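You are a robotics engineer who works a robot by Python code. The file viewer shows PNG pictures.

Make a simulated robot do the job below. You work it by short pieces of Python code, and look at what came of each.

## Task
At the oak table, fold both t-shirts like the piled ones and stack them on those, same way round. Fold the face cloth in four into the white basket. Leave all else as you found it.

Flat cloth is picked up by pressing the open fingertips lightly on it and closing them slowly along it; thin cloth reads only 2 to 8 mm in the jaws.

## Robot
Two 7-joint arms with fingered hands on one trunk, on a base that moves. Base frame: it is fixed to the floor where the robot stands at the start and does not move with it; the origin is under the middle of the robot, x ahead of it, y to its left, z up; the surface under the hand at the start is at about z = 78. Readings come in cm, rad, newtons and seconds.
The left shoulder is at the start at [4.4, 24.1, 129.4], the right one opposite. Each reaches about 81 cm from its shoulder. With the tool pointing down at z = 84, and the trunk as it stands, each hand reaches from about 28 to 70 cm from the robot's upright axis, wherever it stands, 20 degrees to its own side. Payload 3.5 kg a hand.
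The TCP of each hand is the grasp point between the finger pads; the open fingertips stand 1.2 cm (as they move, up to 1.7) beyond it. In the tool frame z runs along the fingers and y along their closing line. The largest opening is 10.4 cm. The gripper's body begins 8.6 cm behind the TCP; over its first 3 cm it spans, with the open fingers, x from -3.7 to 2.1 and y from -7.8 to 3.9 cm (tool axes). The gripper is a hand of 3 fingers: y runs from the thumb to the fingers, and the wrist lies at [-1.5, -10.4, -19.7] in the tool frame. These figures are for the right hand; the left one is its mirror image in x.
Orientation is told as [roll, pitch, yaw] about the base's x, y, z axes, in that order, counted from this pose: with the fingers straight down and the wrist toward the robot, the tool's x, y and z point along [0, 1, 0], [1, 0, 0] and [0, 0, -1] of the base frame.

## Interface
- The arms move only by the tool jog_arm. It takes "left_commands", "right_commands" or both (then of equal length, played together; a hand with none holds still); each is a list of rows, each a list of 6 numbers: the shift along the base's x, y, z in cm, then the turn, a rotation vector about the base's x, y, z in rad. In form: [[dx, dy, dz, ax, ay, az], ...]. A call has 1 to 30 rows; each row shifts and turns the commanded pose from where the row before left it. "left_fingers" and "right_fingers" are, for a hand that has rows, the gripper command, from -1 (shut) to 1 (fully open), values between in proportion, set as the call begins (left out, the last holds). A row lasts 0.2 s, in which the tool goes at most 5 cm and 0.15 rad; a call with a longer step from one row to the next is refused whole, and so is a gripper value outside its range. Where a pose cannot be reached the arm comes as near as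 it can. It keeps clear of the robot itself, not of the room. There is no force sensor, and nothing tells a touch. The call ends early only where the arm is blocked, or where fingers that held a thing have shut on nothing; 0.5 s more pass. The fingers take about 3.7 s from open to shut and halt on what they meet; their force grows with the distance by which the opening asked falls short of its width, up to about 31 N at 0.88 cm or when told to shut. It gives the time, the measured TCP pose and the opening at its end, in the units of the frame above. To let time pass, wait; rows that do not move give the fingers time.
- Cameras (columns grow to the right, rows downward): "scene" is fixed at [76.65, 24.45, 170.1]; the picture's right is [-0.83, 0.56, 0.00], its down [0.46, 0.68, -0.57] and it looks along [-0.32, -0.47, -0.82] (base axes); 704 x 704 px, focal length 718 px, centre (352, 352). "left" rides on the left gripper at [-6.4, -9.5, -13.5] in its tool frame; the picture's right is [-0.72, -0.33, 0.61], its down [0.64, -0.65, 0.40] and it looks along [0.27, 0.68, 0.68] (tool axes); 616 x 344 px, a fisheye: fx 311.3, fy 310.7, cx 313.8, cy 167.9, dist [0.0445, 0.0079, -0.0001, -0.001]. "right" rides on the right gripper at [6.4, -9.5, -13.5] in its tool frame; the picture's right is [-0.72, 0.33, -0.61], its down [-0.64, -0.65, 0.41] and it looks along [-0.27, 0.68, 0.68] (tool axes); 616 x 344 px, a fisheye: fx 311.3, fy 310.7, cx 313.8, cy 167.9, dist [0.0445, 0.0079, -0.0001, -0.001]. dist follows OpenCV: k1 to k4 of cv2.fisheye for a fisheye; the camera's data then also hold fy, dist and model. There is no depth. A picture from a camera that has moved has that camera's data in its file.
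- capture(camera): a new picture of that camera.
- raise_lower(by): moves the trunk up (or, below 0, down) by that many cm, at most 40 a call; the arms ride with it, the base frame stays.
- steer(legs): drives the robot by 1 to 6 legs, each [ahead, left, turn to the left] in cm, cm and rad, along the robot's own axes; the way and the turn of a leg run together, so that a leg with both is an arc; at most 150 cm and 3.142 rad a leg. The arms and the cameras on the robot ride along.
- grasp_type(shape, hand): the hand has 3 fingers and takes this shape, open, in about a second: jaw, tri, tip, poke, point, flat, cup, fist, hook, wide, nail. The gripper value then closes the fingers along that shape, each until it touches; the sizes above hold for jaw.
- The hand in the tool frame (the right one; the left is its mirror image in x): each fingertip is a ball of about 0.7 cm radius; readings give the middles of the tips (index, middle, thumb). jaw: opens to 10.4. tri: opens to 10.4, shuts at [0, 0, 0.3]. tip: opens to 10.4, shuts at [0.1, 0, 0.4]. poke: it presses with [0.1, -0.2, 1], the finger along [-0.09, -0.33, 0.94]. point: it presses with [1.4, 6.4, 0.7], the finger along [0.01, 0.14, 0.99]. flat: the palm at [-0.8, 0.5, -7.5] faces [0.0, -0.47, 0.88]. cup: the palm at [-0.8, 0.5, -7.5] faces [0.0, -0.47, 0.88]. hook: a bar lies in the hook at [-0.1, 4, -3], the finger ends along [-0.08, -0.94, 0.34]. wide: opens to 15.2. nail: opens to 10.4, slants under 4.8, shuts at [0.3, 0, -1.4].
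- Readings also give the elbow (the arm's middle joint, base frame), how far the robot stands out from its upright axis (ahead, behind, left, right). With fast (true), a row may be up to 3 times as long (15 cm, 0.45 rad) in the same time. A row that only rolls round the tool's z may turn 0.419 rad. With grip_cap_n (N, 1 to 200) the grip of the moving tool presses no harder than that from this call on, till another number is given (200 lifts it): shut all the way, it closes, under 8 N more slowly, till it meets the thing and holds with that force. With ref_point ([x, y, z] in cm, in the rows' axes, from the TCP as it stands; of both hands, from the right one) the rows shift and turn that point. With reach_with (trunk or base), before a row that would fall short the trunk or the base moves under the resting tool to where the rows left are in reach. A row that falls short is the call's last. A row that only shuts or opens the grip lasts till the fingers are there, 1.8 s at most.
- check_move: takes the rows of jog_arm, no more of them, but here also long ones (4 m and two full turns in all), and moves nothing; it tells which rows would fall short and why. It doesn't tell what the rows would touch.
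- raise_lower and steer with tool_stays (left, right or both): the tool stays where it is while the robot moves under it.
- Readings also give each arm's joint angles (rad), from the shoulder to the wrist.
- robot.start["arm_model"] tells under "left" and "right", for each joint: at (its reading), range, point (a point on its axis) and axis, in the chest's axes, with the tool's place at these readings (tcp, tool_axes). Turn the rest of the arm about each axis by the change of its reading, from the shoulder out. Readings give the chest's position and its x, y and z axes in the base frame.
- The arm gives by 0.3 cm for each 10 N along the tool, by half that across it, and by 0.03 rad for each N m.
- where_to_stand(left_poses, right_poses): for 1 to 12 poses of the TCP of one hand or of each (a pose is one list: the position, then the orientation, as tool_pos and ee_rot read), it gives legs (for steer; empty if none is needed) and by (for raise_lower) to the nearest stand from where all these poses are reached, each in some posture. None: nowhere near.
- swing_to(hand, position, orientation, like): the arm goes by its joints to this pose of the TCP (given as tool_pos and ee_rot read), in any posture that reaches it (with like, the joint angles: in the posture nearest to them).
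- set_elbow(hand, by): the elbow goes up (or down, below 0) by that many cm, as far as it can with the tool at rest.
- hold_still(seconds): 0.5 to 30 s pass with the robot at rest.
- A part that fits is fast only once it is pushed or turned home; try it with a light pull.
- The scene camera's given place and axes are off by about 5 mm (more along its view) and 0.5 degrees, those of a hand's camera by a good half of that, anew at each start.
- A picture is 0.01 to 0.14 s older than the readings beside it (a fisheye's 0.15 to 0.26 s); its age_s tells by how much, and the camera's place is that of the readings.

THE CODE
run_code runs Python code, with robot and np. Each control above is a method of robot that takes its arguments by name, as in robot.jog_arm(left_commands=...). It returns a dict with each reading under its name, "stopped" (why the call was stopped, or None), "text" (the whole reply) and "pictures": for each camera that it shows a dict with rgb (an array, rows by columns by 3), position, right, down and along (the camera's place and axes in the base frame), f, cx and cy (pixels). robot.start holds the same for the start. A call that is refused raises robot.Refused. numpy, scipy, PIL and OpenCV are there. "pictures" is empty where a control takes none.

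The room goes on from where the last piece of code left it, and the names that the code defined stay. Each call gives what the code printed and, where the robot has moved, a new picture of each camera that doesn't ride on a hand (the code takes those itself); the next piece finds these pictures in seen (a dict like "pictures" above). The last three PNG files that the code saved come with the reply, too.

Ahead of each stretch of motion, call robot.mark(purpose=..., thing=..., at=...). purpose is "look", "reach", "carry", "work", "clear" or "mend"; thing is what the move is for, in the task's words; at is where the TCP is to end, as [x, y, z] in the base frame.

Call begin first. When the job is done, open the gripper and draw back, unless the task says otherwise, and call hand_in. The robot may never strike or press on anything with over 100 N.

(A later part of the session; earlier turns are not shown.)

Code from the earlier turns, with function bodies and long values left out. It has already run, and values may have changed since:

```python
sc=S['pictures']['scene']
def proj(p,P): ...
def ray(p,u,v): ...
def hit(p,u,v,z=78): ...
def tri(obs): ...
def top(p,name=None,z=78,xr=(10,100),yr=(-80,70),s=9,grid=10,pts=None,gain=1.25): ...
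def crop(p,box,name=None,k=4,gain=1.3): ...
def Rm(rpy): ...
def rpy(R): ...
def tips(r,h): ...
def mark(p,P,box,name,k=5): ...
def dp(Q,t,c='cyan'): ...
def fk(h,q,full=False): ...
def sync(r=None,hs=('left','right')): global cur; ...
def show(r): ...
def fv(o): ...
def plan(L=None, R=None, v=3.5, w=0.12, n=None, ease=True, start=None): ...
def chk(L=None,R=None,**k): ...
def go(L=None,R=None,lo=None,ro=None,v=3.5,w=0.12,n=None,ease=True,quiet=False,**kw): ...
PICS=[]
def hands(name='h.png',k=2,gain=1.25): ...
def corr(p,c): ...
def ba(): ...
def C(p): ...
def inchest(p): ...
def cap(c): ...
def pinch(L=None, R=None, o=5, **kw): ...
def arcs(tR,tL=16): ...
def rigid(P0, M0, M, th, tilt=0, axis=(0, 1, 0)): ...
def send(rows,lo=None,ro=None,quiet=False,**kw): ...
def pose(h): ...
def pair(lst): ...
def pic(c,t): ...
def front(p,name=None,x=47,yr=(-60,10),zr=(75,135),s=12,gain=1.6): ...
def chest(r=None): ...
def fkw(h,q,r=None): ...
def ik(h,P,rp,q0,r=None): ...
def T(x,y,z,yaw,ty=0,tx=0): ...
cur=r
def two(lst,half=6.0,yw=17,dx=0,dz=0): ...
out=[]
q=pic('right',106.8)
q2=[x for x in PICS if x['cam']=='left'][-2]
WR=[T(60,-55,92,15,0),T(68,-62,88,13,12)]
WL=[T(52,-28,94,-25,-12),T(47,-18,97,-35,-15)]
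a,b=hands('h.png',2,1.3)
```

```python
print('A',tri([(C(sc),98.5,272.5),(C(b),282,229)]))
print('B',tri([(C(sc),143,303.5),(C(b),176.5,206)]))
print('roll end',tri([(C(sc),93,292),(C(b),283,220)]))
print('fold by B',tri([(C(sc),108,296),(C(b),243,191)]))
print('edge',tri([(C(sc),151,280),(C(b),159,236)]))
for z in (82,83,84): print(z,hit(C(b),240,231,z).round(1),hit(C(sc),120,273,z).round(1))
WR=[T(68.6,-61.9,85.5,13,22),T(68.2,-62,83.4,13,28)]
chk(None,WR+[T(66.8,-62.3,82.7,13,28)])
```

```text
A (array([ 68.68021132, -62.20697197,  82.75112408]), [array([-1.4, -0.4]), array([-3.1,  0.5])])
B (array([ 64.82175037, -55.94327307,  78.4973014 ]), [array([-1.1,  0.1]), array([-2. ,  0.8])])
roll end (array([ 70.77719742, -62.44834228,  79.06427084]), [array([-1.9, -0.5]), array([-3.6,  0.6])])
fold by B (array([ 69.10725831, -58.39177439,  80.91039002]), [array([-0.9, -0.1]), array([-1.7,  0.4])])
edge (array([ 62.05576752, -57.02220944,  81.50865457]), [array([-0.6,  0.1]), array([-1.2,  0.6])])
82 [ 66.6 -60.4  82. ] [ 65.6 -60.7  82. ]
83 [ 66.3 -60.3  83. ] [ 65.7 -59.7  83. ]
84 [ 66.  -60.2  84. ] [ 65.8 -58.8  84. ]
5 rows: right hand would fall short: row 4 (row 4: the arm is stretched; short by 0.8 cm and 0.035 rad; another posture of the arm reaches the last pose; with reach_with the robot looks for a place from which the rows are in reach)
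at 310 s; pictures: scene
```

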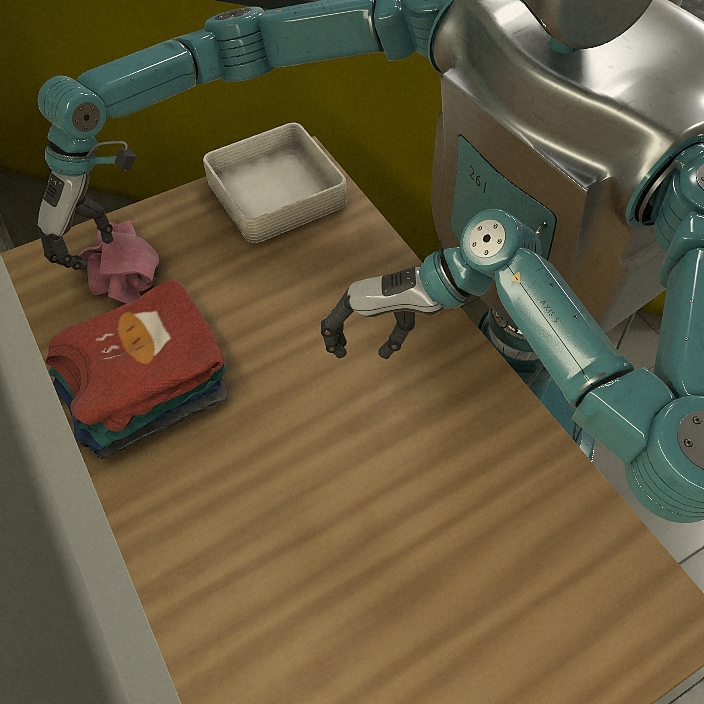

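```python
WR=[T(68.4,-62.1,85.3,13,18),T(68,-62.3,82.85,13,20)]
if chk(None,WR+[T(66.5,-62.6,82.3,13,20)]):
    go(None,WR,v=2,quiet=True)
    pinch(None,[-1.5,-0.3,-0.55],o=4)
    robot.mark(purpose='carry',thing='face cloth',at=[50,-36,120])
    go(None,[T(64.5,-62.5,88,13,10)],v=2,quiet=True)
p=cap('scene'); b=cap('right'); crop(b,(0,0,616,344),'c.png',k=2,gain=1.3); crop(p,(40,180,220,330),'c2.png',k=6,gain=1.6)
```

```text
4 rows: every row is in reach
t 313.7 stopped None base [3.93, -25.89, 0.007] chest [10.45, -26.04, 114.58]
  left [46.99, -18.05, 97.01] [  8.7 -12.4 -36.1] open 4.06 err [-0.01 -0.05  0.01] tips [[-0.62, 2.66, 0.45], [1.05, 2.71, 0.22], [0.01, -2.84, 0.29]] q [ 1.64  0.77 -1.47  2.5   0.71 -1.38  1.1 ]
  right [66.46, -62.69, 82.29] [ 4.8 19.5 13.8] open 0.0 err [-0.04 -0.09 -0.01] tips [[0.72, 0.32, 0.45], [-1.11, 0.01, 0.44], [0.05, -0.56, 0.42]] q [ 1.34  0.69 -1.03  0.88  1.27 -1.27 -0.1 ]
at 315 s; pictures: scene, c.png, c2.png
```

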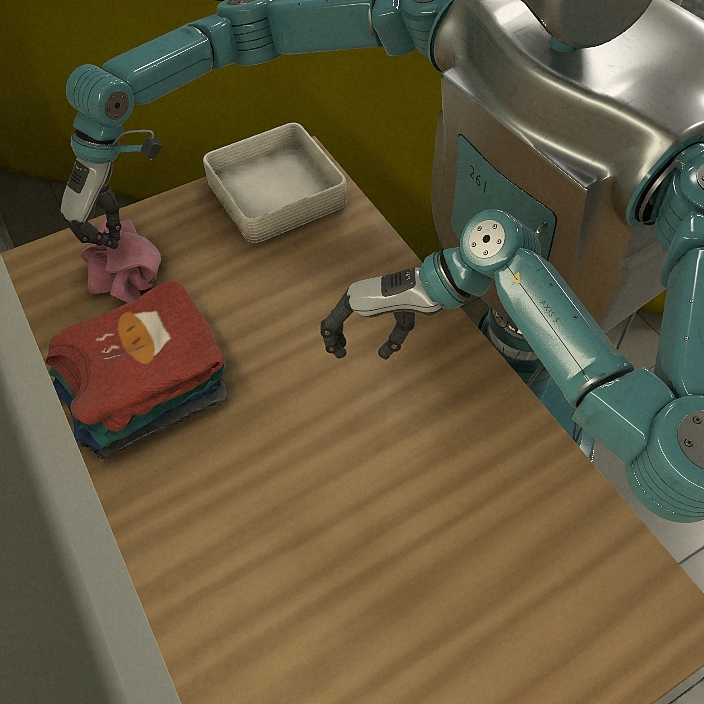

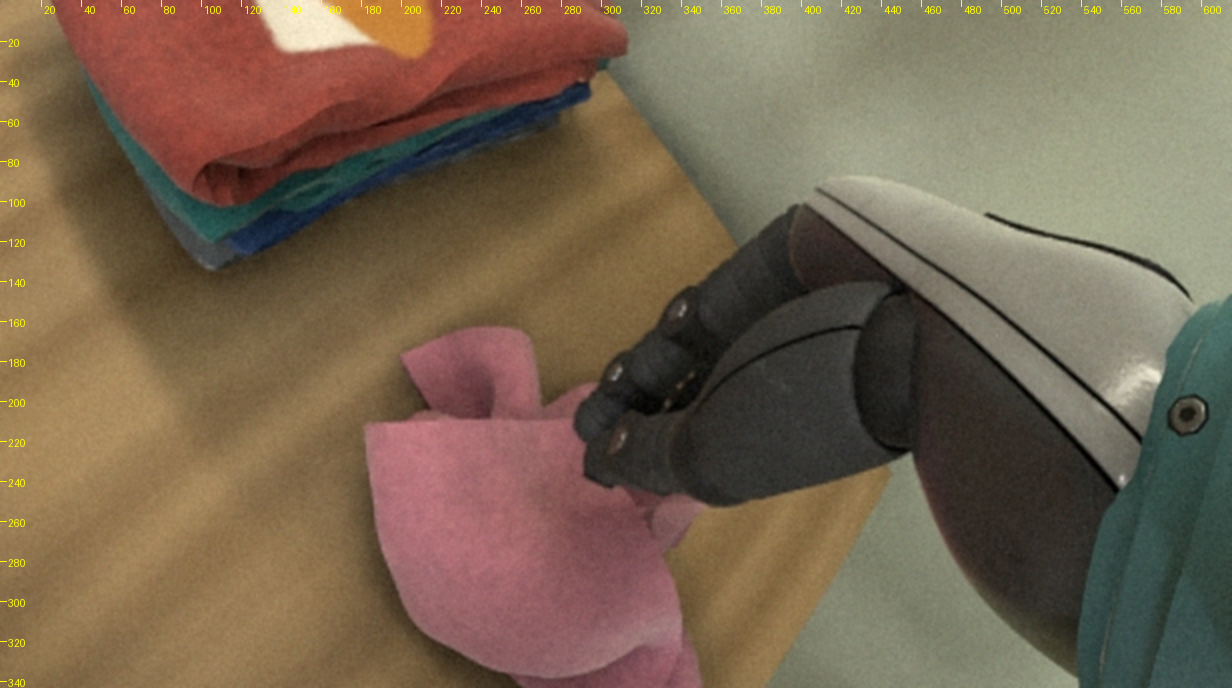

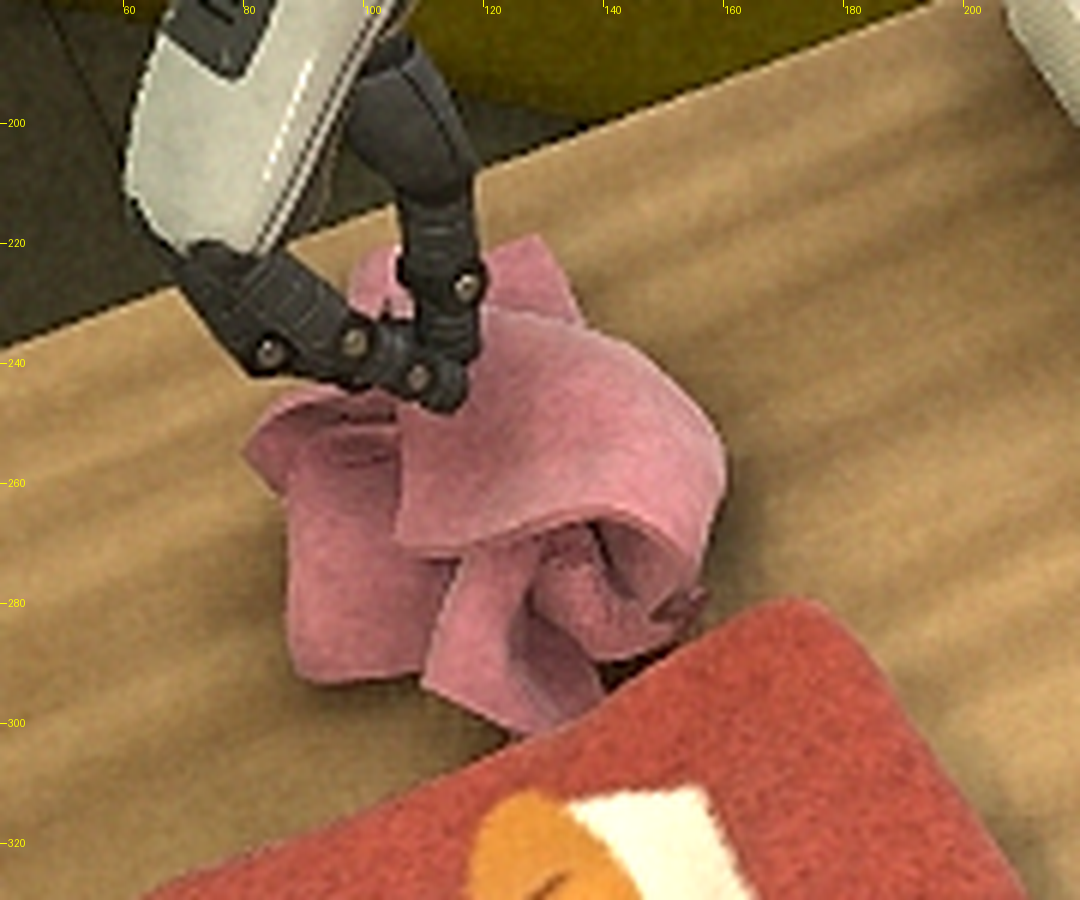

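```python
q=pic('right',106.8)
print('C',tri([(C(sc),129.5,219.8),(C(q),350.5,78)]))
print('fold',tri([(C(sc),104,221),(C(q),345,54)]))
print('A then',tri([(C(sc),98.5,272.5),(C(q),277,5)]))
print('A now',tri([(C(p),105.5,269.5),(C(b),303,209)]))
print('B now',tri([(C(sc),143,303.5),(C(b),200,177)]), hit(C(b),200,177,78.6))
top(C(p),'t2.png',z=79,xr=(48,83),yr=(-82,-47),s=24,grid=5,gain=1.5)
top(C(q),'t.png',z=79,xr=(48,83),yr=(-82,-47),s=24,grid=5,gain=1.3)
top(C(b),'t3.png',z=79,xr=(48,83),yr=(-82,-47),s=24,grid=5,gain=1.3)
```

```text
C (array([ 58.88979579, -73.71305761,  79.66735059]), [array([ 0.1, -0.7]), array([-0.8,  0. ])])
fold (array([ 62.84587251, -75.27739568,  80.22715996]), [array([ 0.1, -0.5]), array([-0.6,  0. ])])
A then (array([ 68.43724642, -62.25130906,  82.84458047]), [array([-0.3, -1.6]), array([-2.1,  0.5])])
A now (array([ 67.65775527, -62.65298605,  82.6773978 ]), [array([-3.4, -1.5]), array([-7.4,  0.5])])
B now (array([ 64.80040767, -55.84343479,  78.63053302]), [array([-0.9, -0.1]), array([-1.7,  0.4])]) [ 64.95152193 -55.89907032  78.6       ]
at 315 s; pictures: t2.png, t.png, t3.png
```

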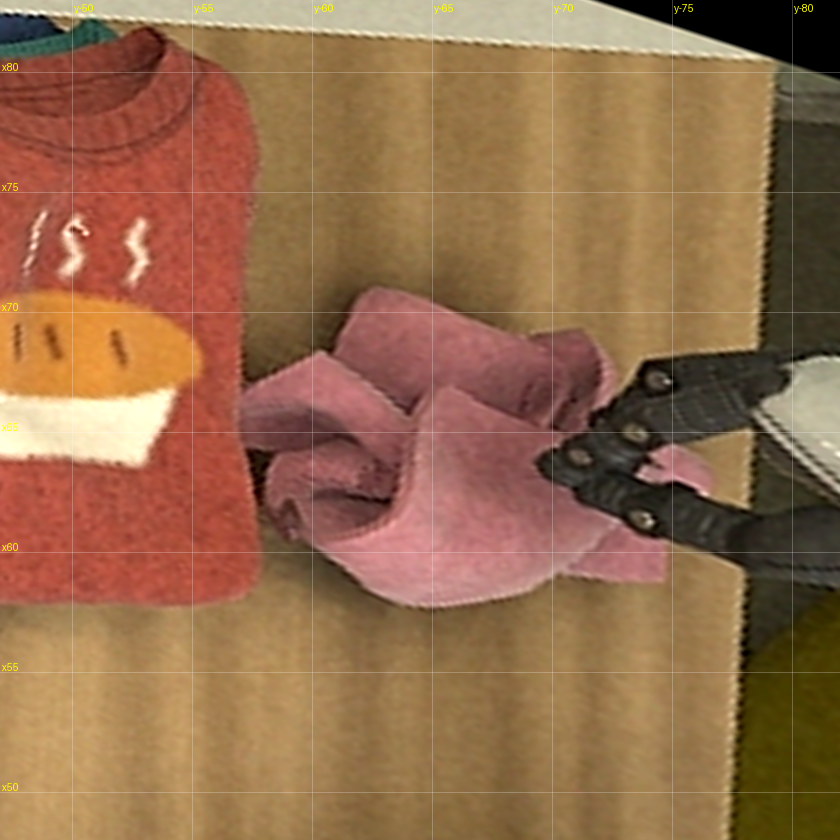

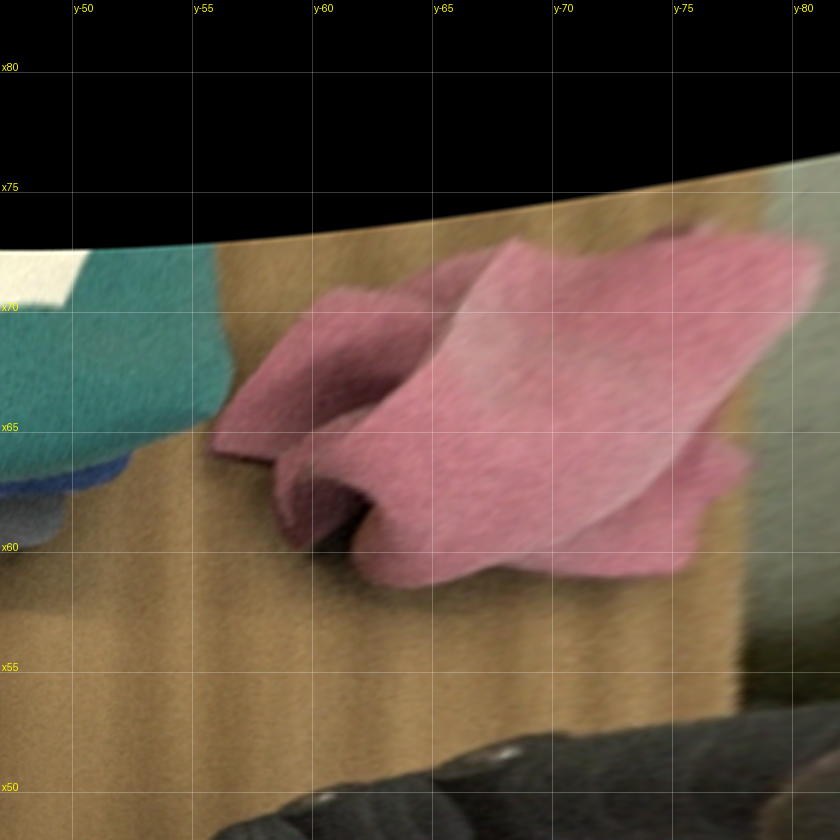

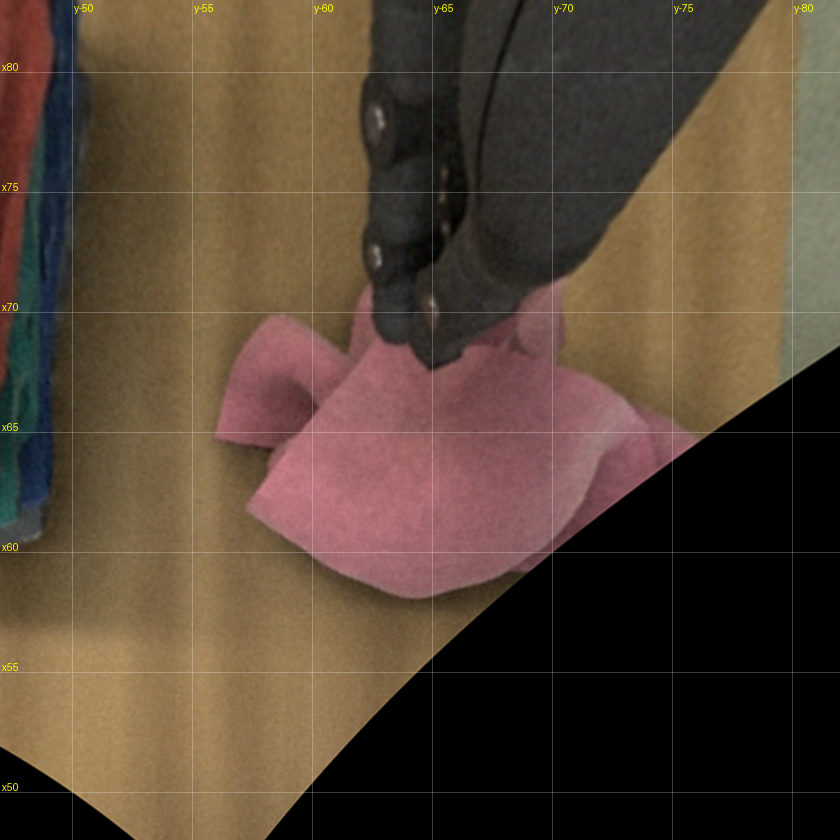

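```python
WR=[T(65.2,-58.5,88,70,-8),T(65.5,-56.9,84.5,92,-13)]
if chk(None,WR+[T(65.7,-56.8,79.15,92,-13),T(65.7,-58.7,79.15,92,-13)],w=0.14):
    robot.mark(purpose='mend',thing='face cloth',at=[65.7,-56.8,79.15])
    go(None,WR,ro=4,w=0.14); print(cur['right_elbow'],np.round(tips(cur,'right'),1))
p=cap('scene'); b=cap('right'); crop(b,(0,0,616,344),'c.png',k=2,gain=1.4); crop(p,(40,180,220,330),'c2.png',k=6,gain=1.6)
```

```text
14 rows: every row is in reach
t 318.0 stopped None base [3.93, -25.89, 0.007] chest [10.42, -26.05, 114.64]
  left [46.99, -18.06, 97.02] [  8.7 -12.4 -36.1] open 4.06 err [-0.01 -0.06  0.02] tips [[-0.62, 2.66, 0.45], [1.05, 2.71, 0.22], [0.01, -2.84, 0.29]] q [ 1.64  0.77 -1.47  2.5   0.71 -1.37  1.1 ]
  right [65.41, -56.96, 84.44] [-12.9   0.2  92. ] open 3.84 err [-0.09 -0.06 -0.06] tips [[0.56, 2.65, 0.38], [-1.21, 2.68, 0.42], [-0.02, -2.79, 0.29]] q [ 1.25  0.7  -0.87  0.95  1.7  -1.39 -1.62]
[34.9, -67.8, 104.1] [[ 64.9 -54.3  83.9]
 [ 66.6 -54.2  84.3]
 [ 65.6 -59.7  84.2]]
at 318 s; pictures: scene, c.png, c2.png
```

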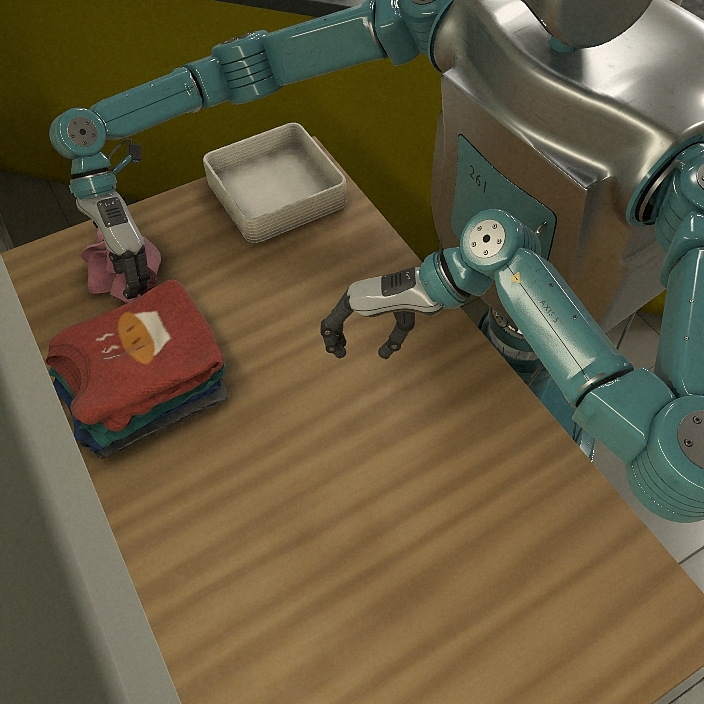

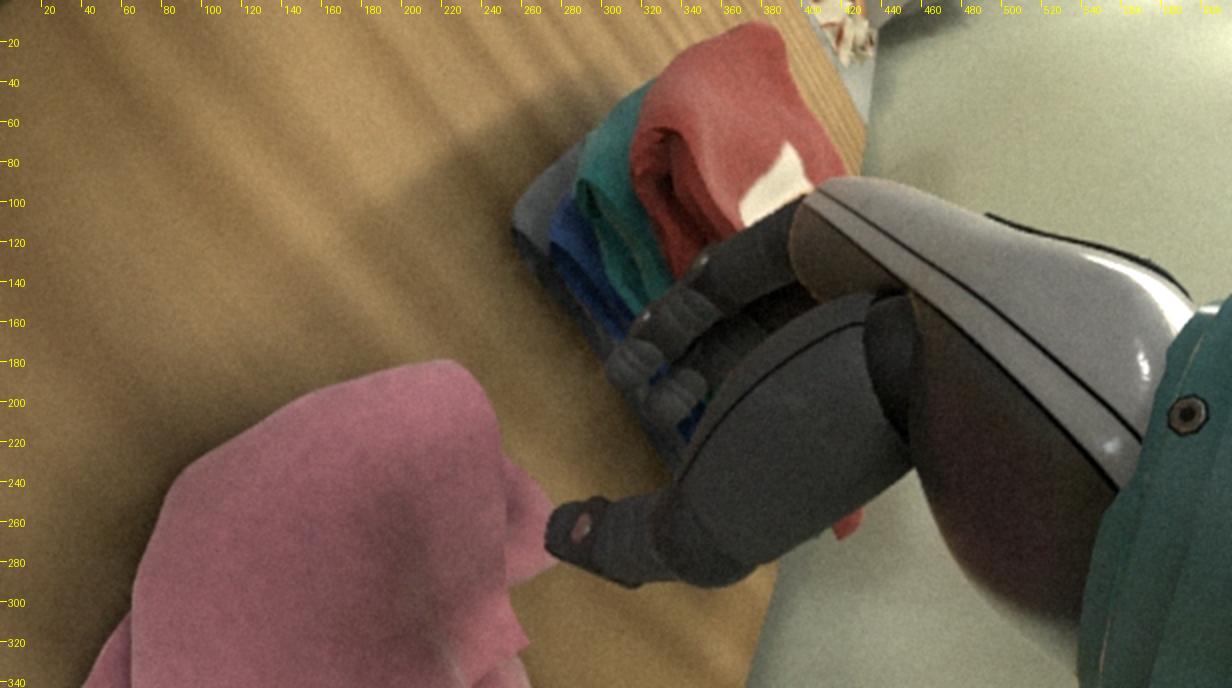

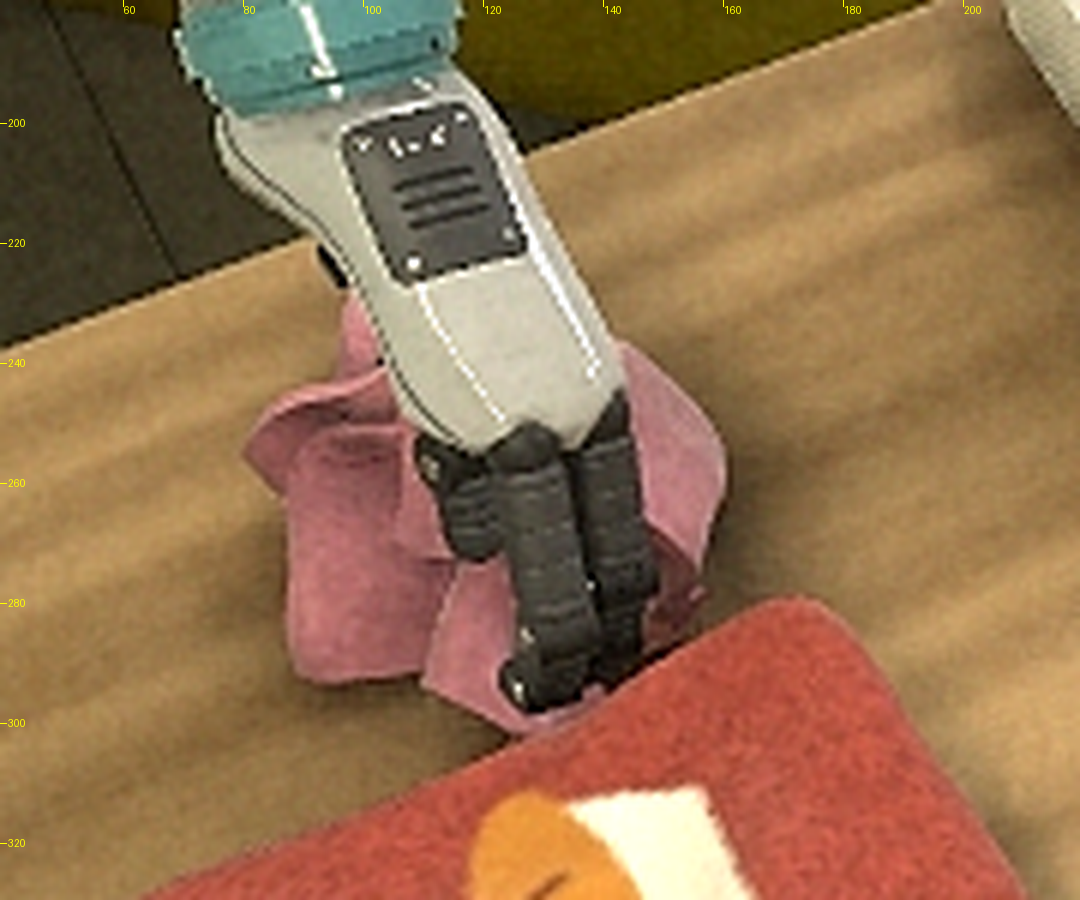

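```python
go(None,[T(65.7,-56.2,82.3,92,-13),T(65.7,-56.3,80.3,92,-13),T(65.7,-56.7,79.2,92,-13)],v=1.6,quiet=True)
pinch(None,[0,-1.8,0],o=4)
b=cap('right'); crop(b,(0,0,616,344),'c0.png',k=2,gain=1.4)
robot.mark(purpose='carry',thing='face cloth',at=[50,-36,120])
go(None,[T(65.3,-57.5,82,92,-13),T(64.5,-58,89,85,-13)],v=2.2,quiet=True)
p=cap('scene'); b=cap('right'); crop(b,(0,0,616,344),'c.png',k=2,gain=1.4); crop(p,(40,160,220,330),'c2.png',k=6,gain=1.6)
```

```text
t 321.8 stopped None base [3.92, -25.89, 0.007] chest [10.34, -26.0, 114.58]
  left [46.9, -18.01, 97.05] [  8.7 -12.5 -36.1] open 4.06 err [-0.1  -0.01  0.05] tips [[-0.62, 2.66, 0.45], [1.05, 2.71, 0.22], [0.01, -2.84, 0.29]] q [ 1.64  0.77 -1.47  2.5   0.71 -1.38  1.1 ]
  right [65.68, -58.47, 79.63] [-13.1   0.3  91.8] open 0.0 err [-0.02  0.03  0.43] tips [[0.63, 0.26, 0.44], [-1.07, 0.13, 0.48], [-0.14, -0.78, 0.36]] q [ 1.23  0.65 -0.9   0.76  1.73 -1.34 -1.79]
at 324 s; pictures: scene, c0.png, c.png, c2.png
```

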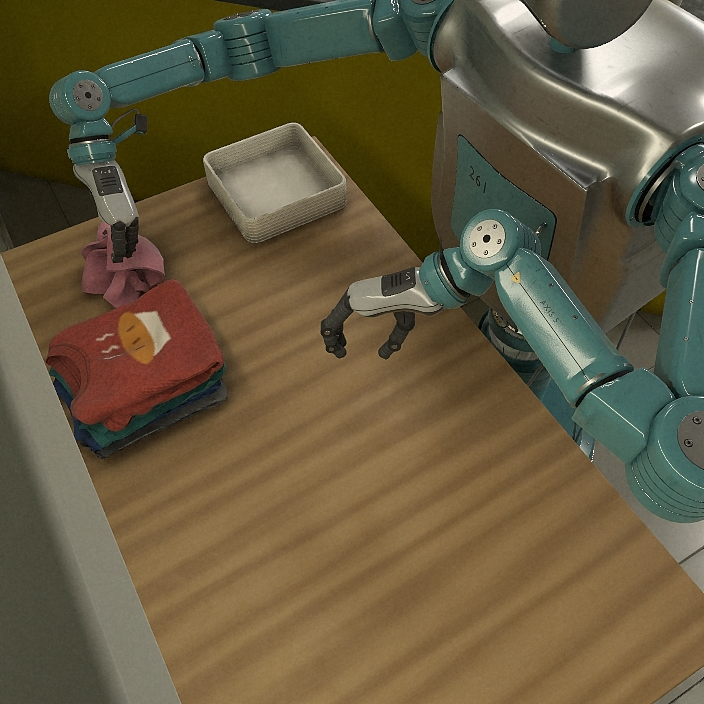

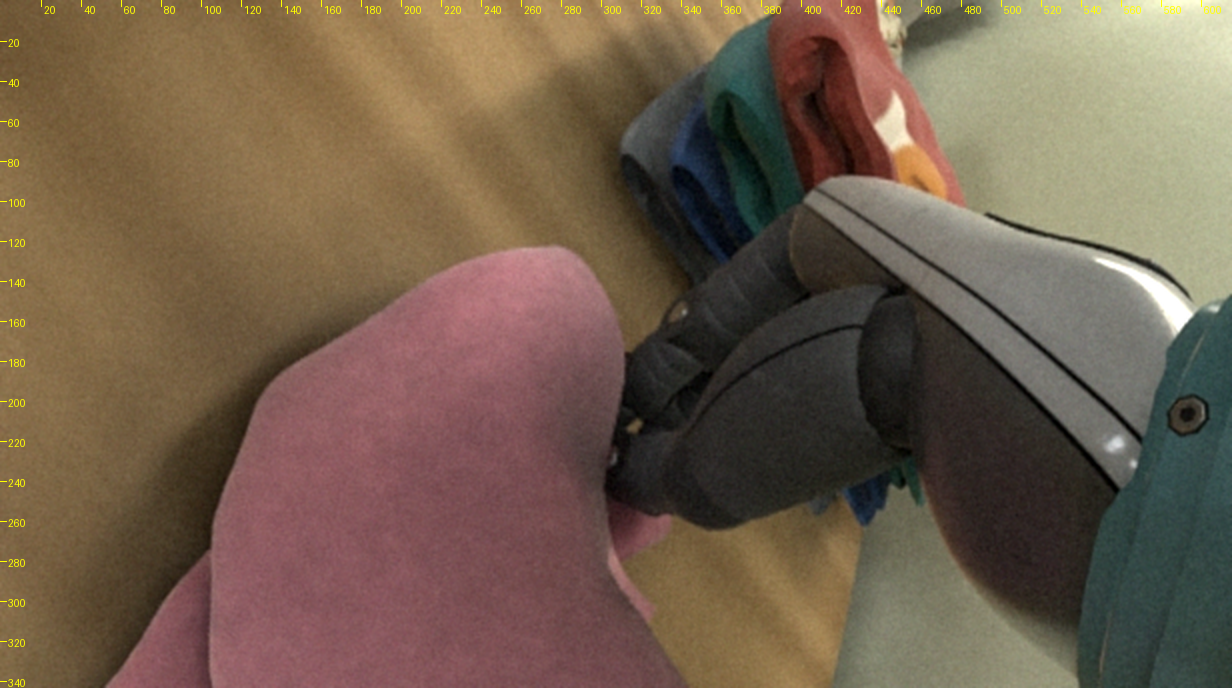

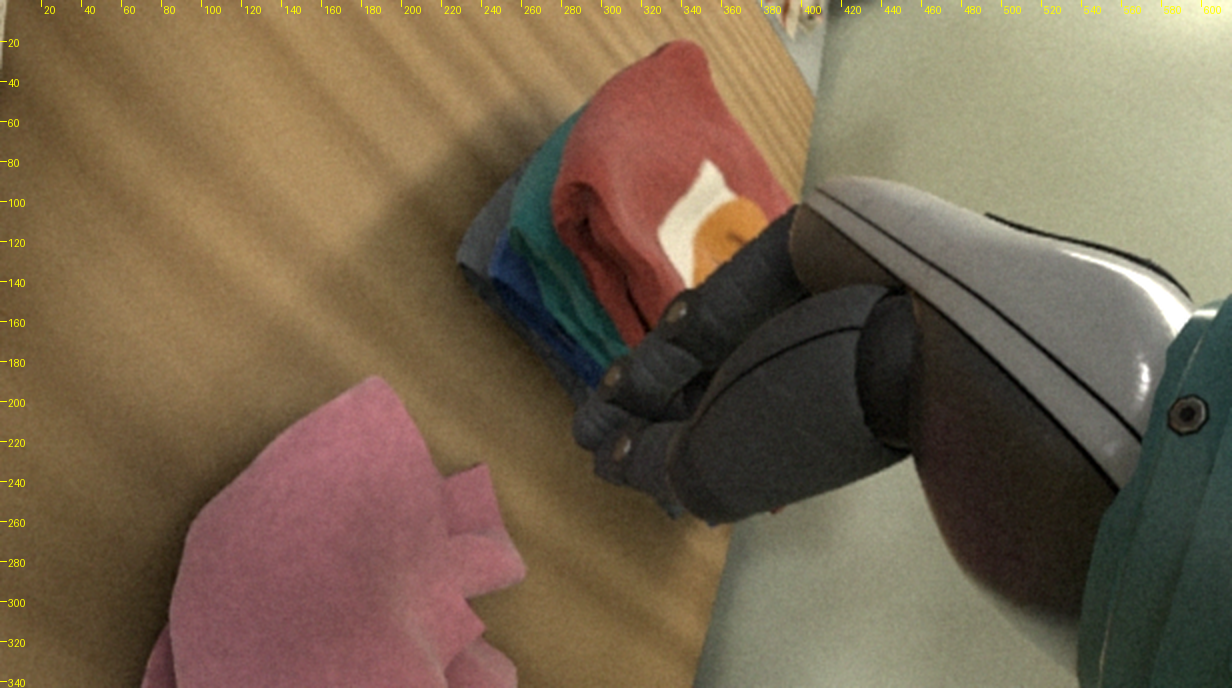

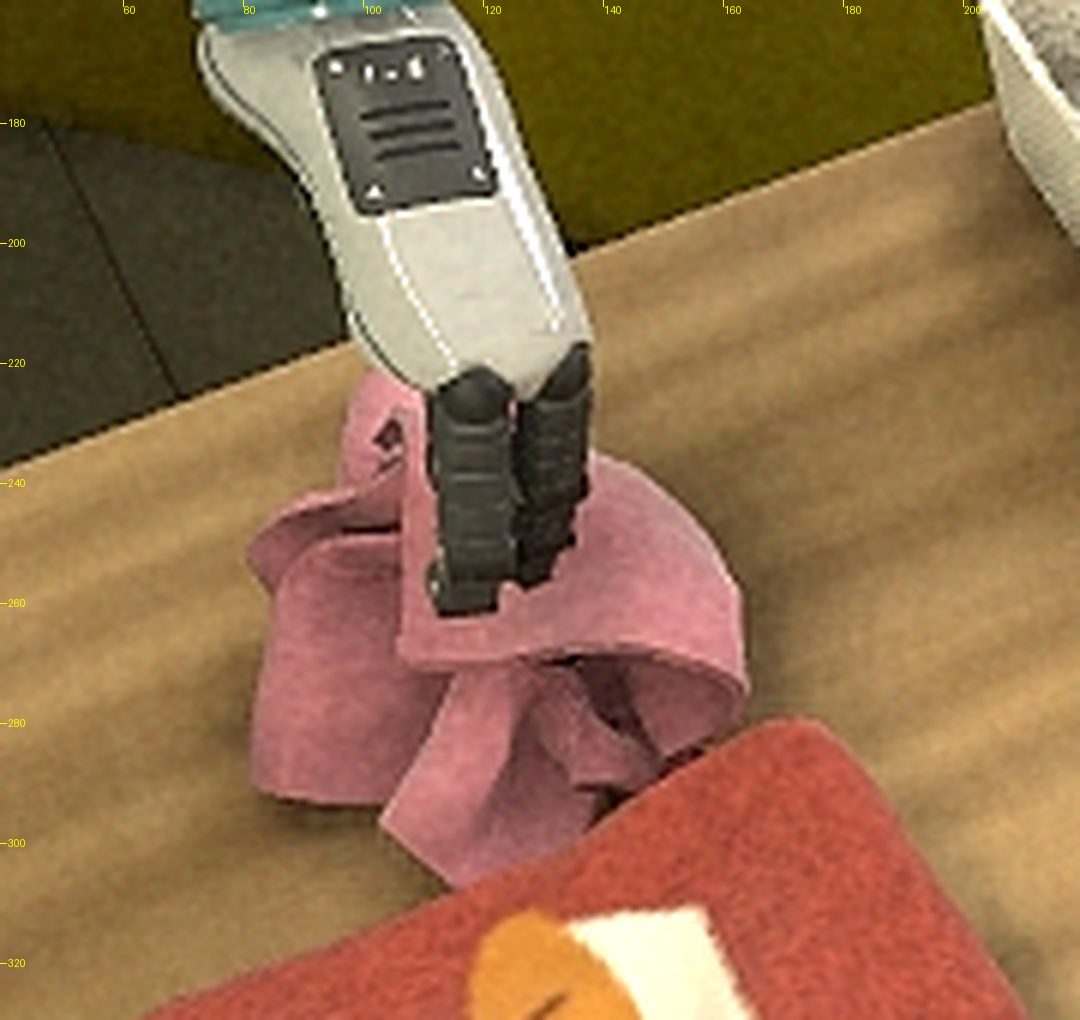

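```python
crop(b,(160,170,300,344),'c.png',k=7,gain=1.6)
print('loop',tri([(C(p),103,296.5),(C(b),262,287)]))
print('A',tri([(C(p),106,268),(C(b),241,314)]))
print('B',hit(C(b),243,231,78.6))
print('arch',tri([(C(p),163,274),(C(b),187,188)]))
print('ridge at A',hit(C(p),121,271,81),hit(C(b),225,285,81))
a=cap('left'); crop(a,(380,0,520,70),'c2.png',k=8,gain=1.4)
top(C(p),'t2.png',z=80.5,xr=(52,78),yr=(-78,-48),s=30,grid=5,gain=1.5)
```

```text
loop (array([ 69.69055853, -59.17725088,  80.36581086]), [array([-0.2, -0.1]), array([-0.3, -0.4])])
A (array([ 67.16826434, -62.55445695,  82.49274618]), [array([-0.5, -0.1]), array([-0.7, -0.9])])
B [ 66.90829466 -55.15837792  78.6       ]
arch (array([ 59.77052676, -56.99925455,  81.57408176]), [array([ 0.4, -0. ]), array([0.5, 0.7])])
ridge at A [ 65.15872797 -61.97755041  81.        ] [ 66.04722833 -60.93984984  81.        ]
at 324 s; pictures: c.png, c2.png, t2.png
```

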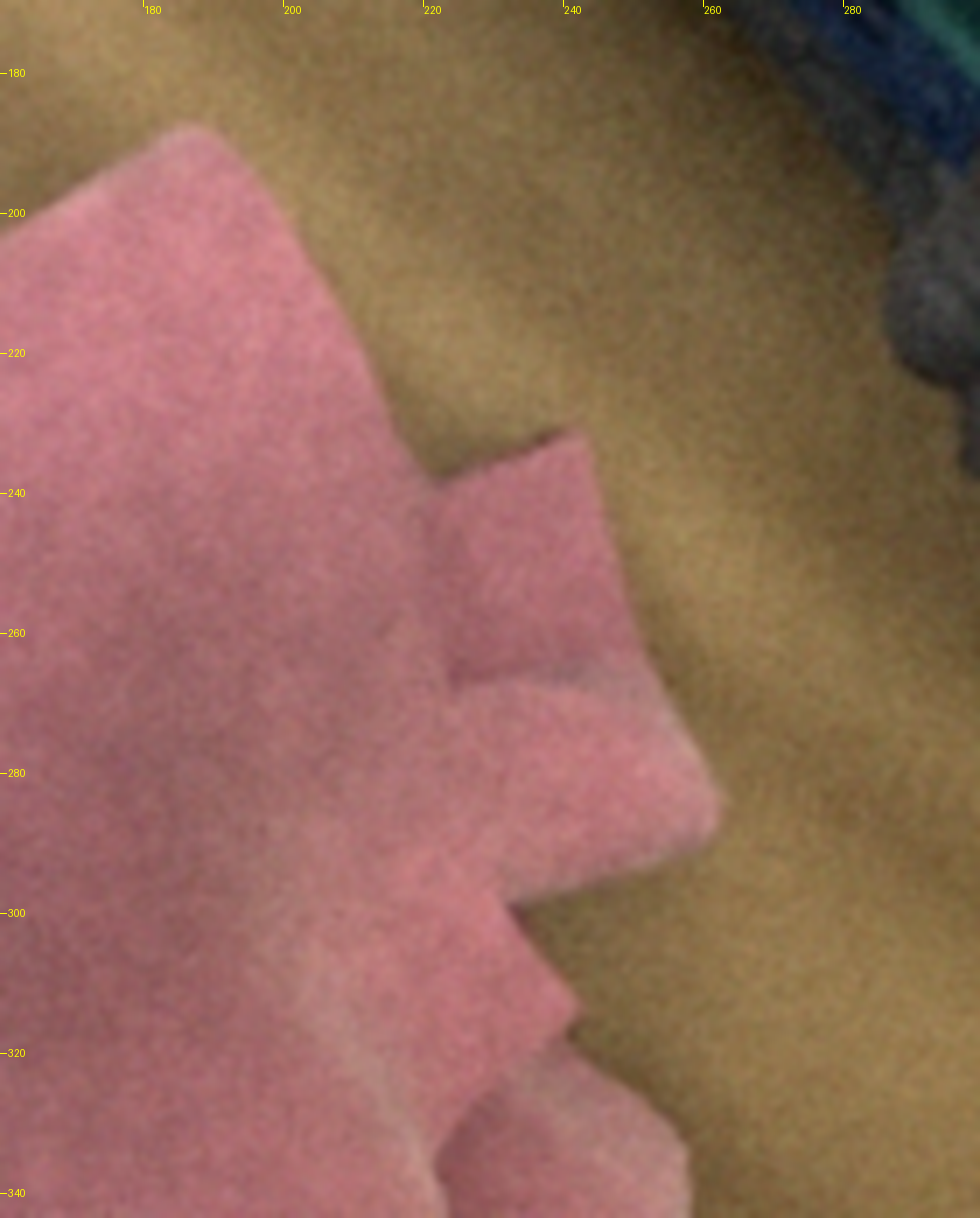

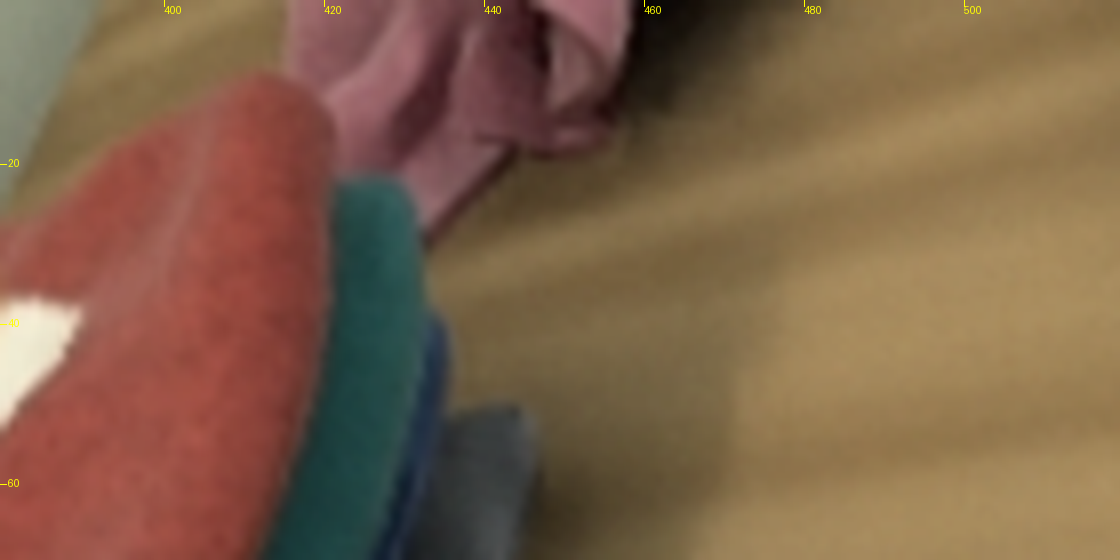

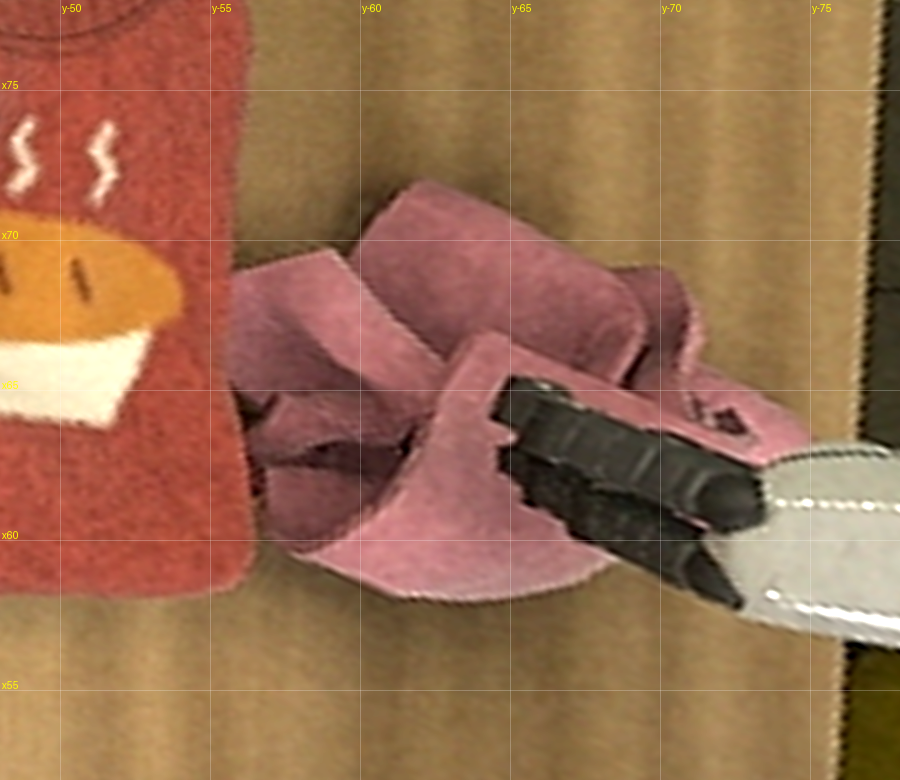

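```python
crop(p,(90,245,175,310),'c2.png',k=14,gain=1.7)
curve=np.array([(241,314),(232,299),(226,284),(223,265),(221,240),(216,229),(211,219),(200,198),(192,188)],float)
cc=np.concatenate([np.linspace(curve[i],curve[i+1],20) for i in range(len(curve)-1)])
for uv in [(107,269),(113,270),(120,270),(128,269),(135,267.5),(142,267),(150,268),(158,271),(163,275)]:
    zs=np.arange(80,86,.05); P=np.array([hit(C(p),*uv,z) for z in zs]); q=proj(C(b),P)
    d=np.linalg.norm(q[:,None]-cc[None],axis=2).min(1); i=d.argmin(); print(uv,P[i].round(1),d[i].round(1),q[i].round())
```

```text
(107, 269) [ 67.  -62.4  82.3] 0.4 [238. 310.]
(113, 270) [ 66.3 -61.8  82.1] 0.1 [232. 298.]
(120, 270) [ 65.4 -61.2  82.1] 0.2 [226. 283.]
(128, 269) [ 64.2 -60.2  82.5] 0.6 [222. 263.]
(135, 267.5) [ 63.3 -59.4  83.1] 0.2 [221. 244.]
(142, 267) [ 62.3 -58.8  83.2] 0.1 [215. 228.]
(150, 268) [ 61.3 -58.1  82.9] 0.6 [206. 211.]
(158, 271) [ 60.4 -57.3  82.4] 0.3 [198. 195.]
(163, 275) [ 59.9 -56.8  81.6] 1.0 [191. 187.]
at 324 s; pictures: c2.png
```

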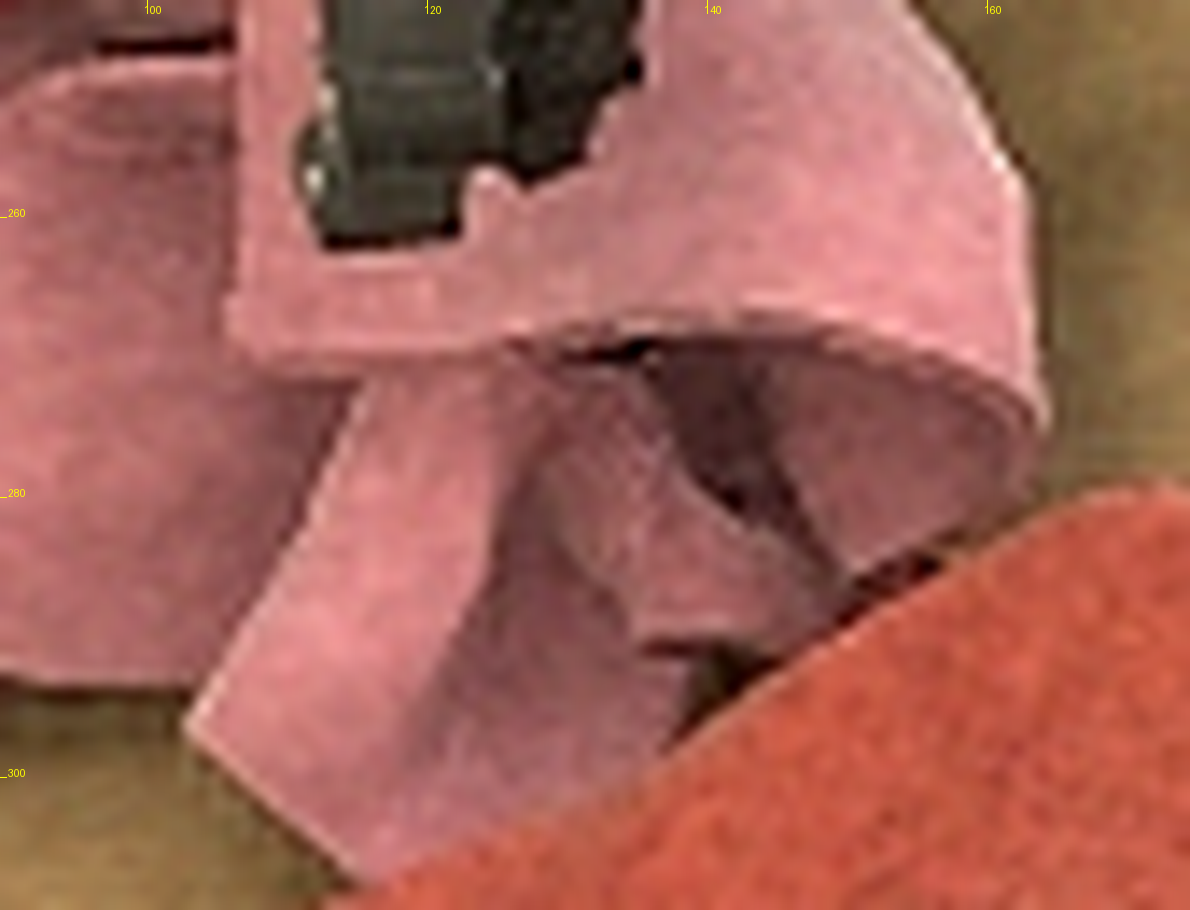

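```python
WR=[[62.6,-59.2,87,0,18,58],[62.3,-59.4,83.5,0,25,53],[60.9,-61.3,83.6,0,25,53],[60.35,-63.05,84.4,0,25,53]]
if chk(None,WR+[[61.7,-61.25,83.65,0,25,53]],v=1.5):
    robot.mark(purpose='mend',thing='face cloth',at=[61.7,-61.25,83.65])
    go(None,WR[:2],ro=5,v=1.8,quiet=True)
    go(None,WR[2:],v=1.2); print(np.round(tips(cur,'right'),1))
p=cap('scene'); b=cap('right'); crop(b,(0,0,616,344),'c.png',k=2,gain=1.4); crop(p,(40,160,220,330),'c2.png',k=6,gain=1.6)
```

```text
14 rows: every row is in reach
t 327.7 stopped None base [3.93, -25.89, 0.007] chest [10.45, -26.04, 114.56]
  left [46.99, -18.04, 97.01] [  8.7 -12.4 -36.1] open 4.06 err [-0.01 -0.04  0.01] tips [[-0.62, 2.66, 0.45], [1.05, 2.71, 0.22], [0.01, -2.84, 0.29]] q [ 1.64  0.77 -1.47  2.5   0.71 -1.38  1.1 ]
  right [60.29, -63.08, 84.35] [ 0.1 25.  53.1] open 5.02 err [-0.06 -0.03 -0.05] tips [[0.59, 3.23, 0.28], [-1.07, 3.2, 0.33], [-0.03, -3.27, 0.3]] q [ 1.32  0.83 -1.08  1.2   1.37 -1.45 -0.63]
[[ 61.5 -60.5  82.7]
 [ 62.8 -61.5  82.7]
 [ 58.5 -65.6  85.5]]
at 328 s; pictures: scene, c.png, c2.png
```

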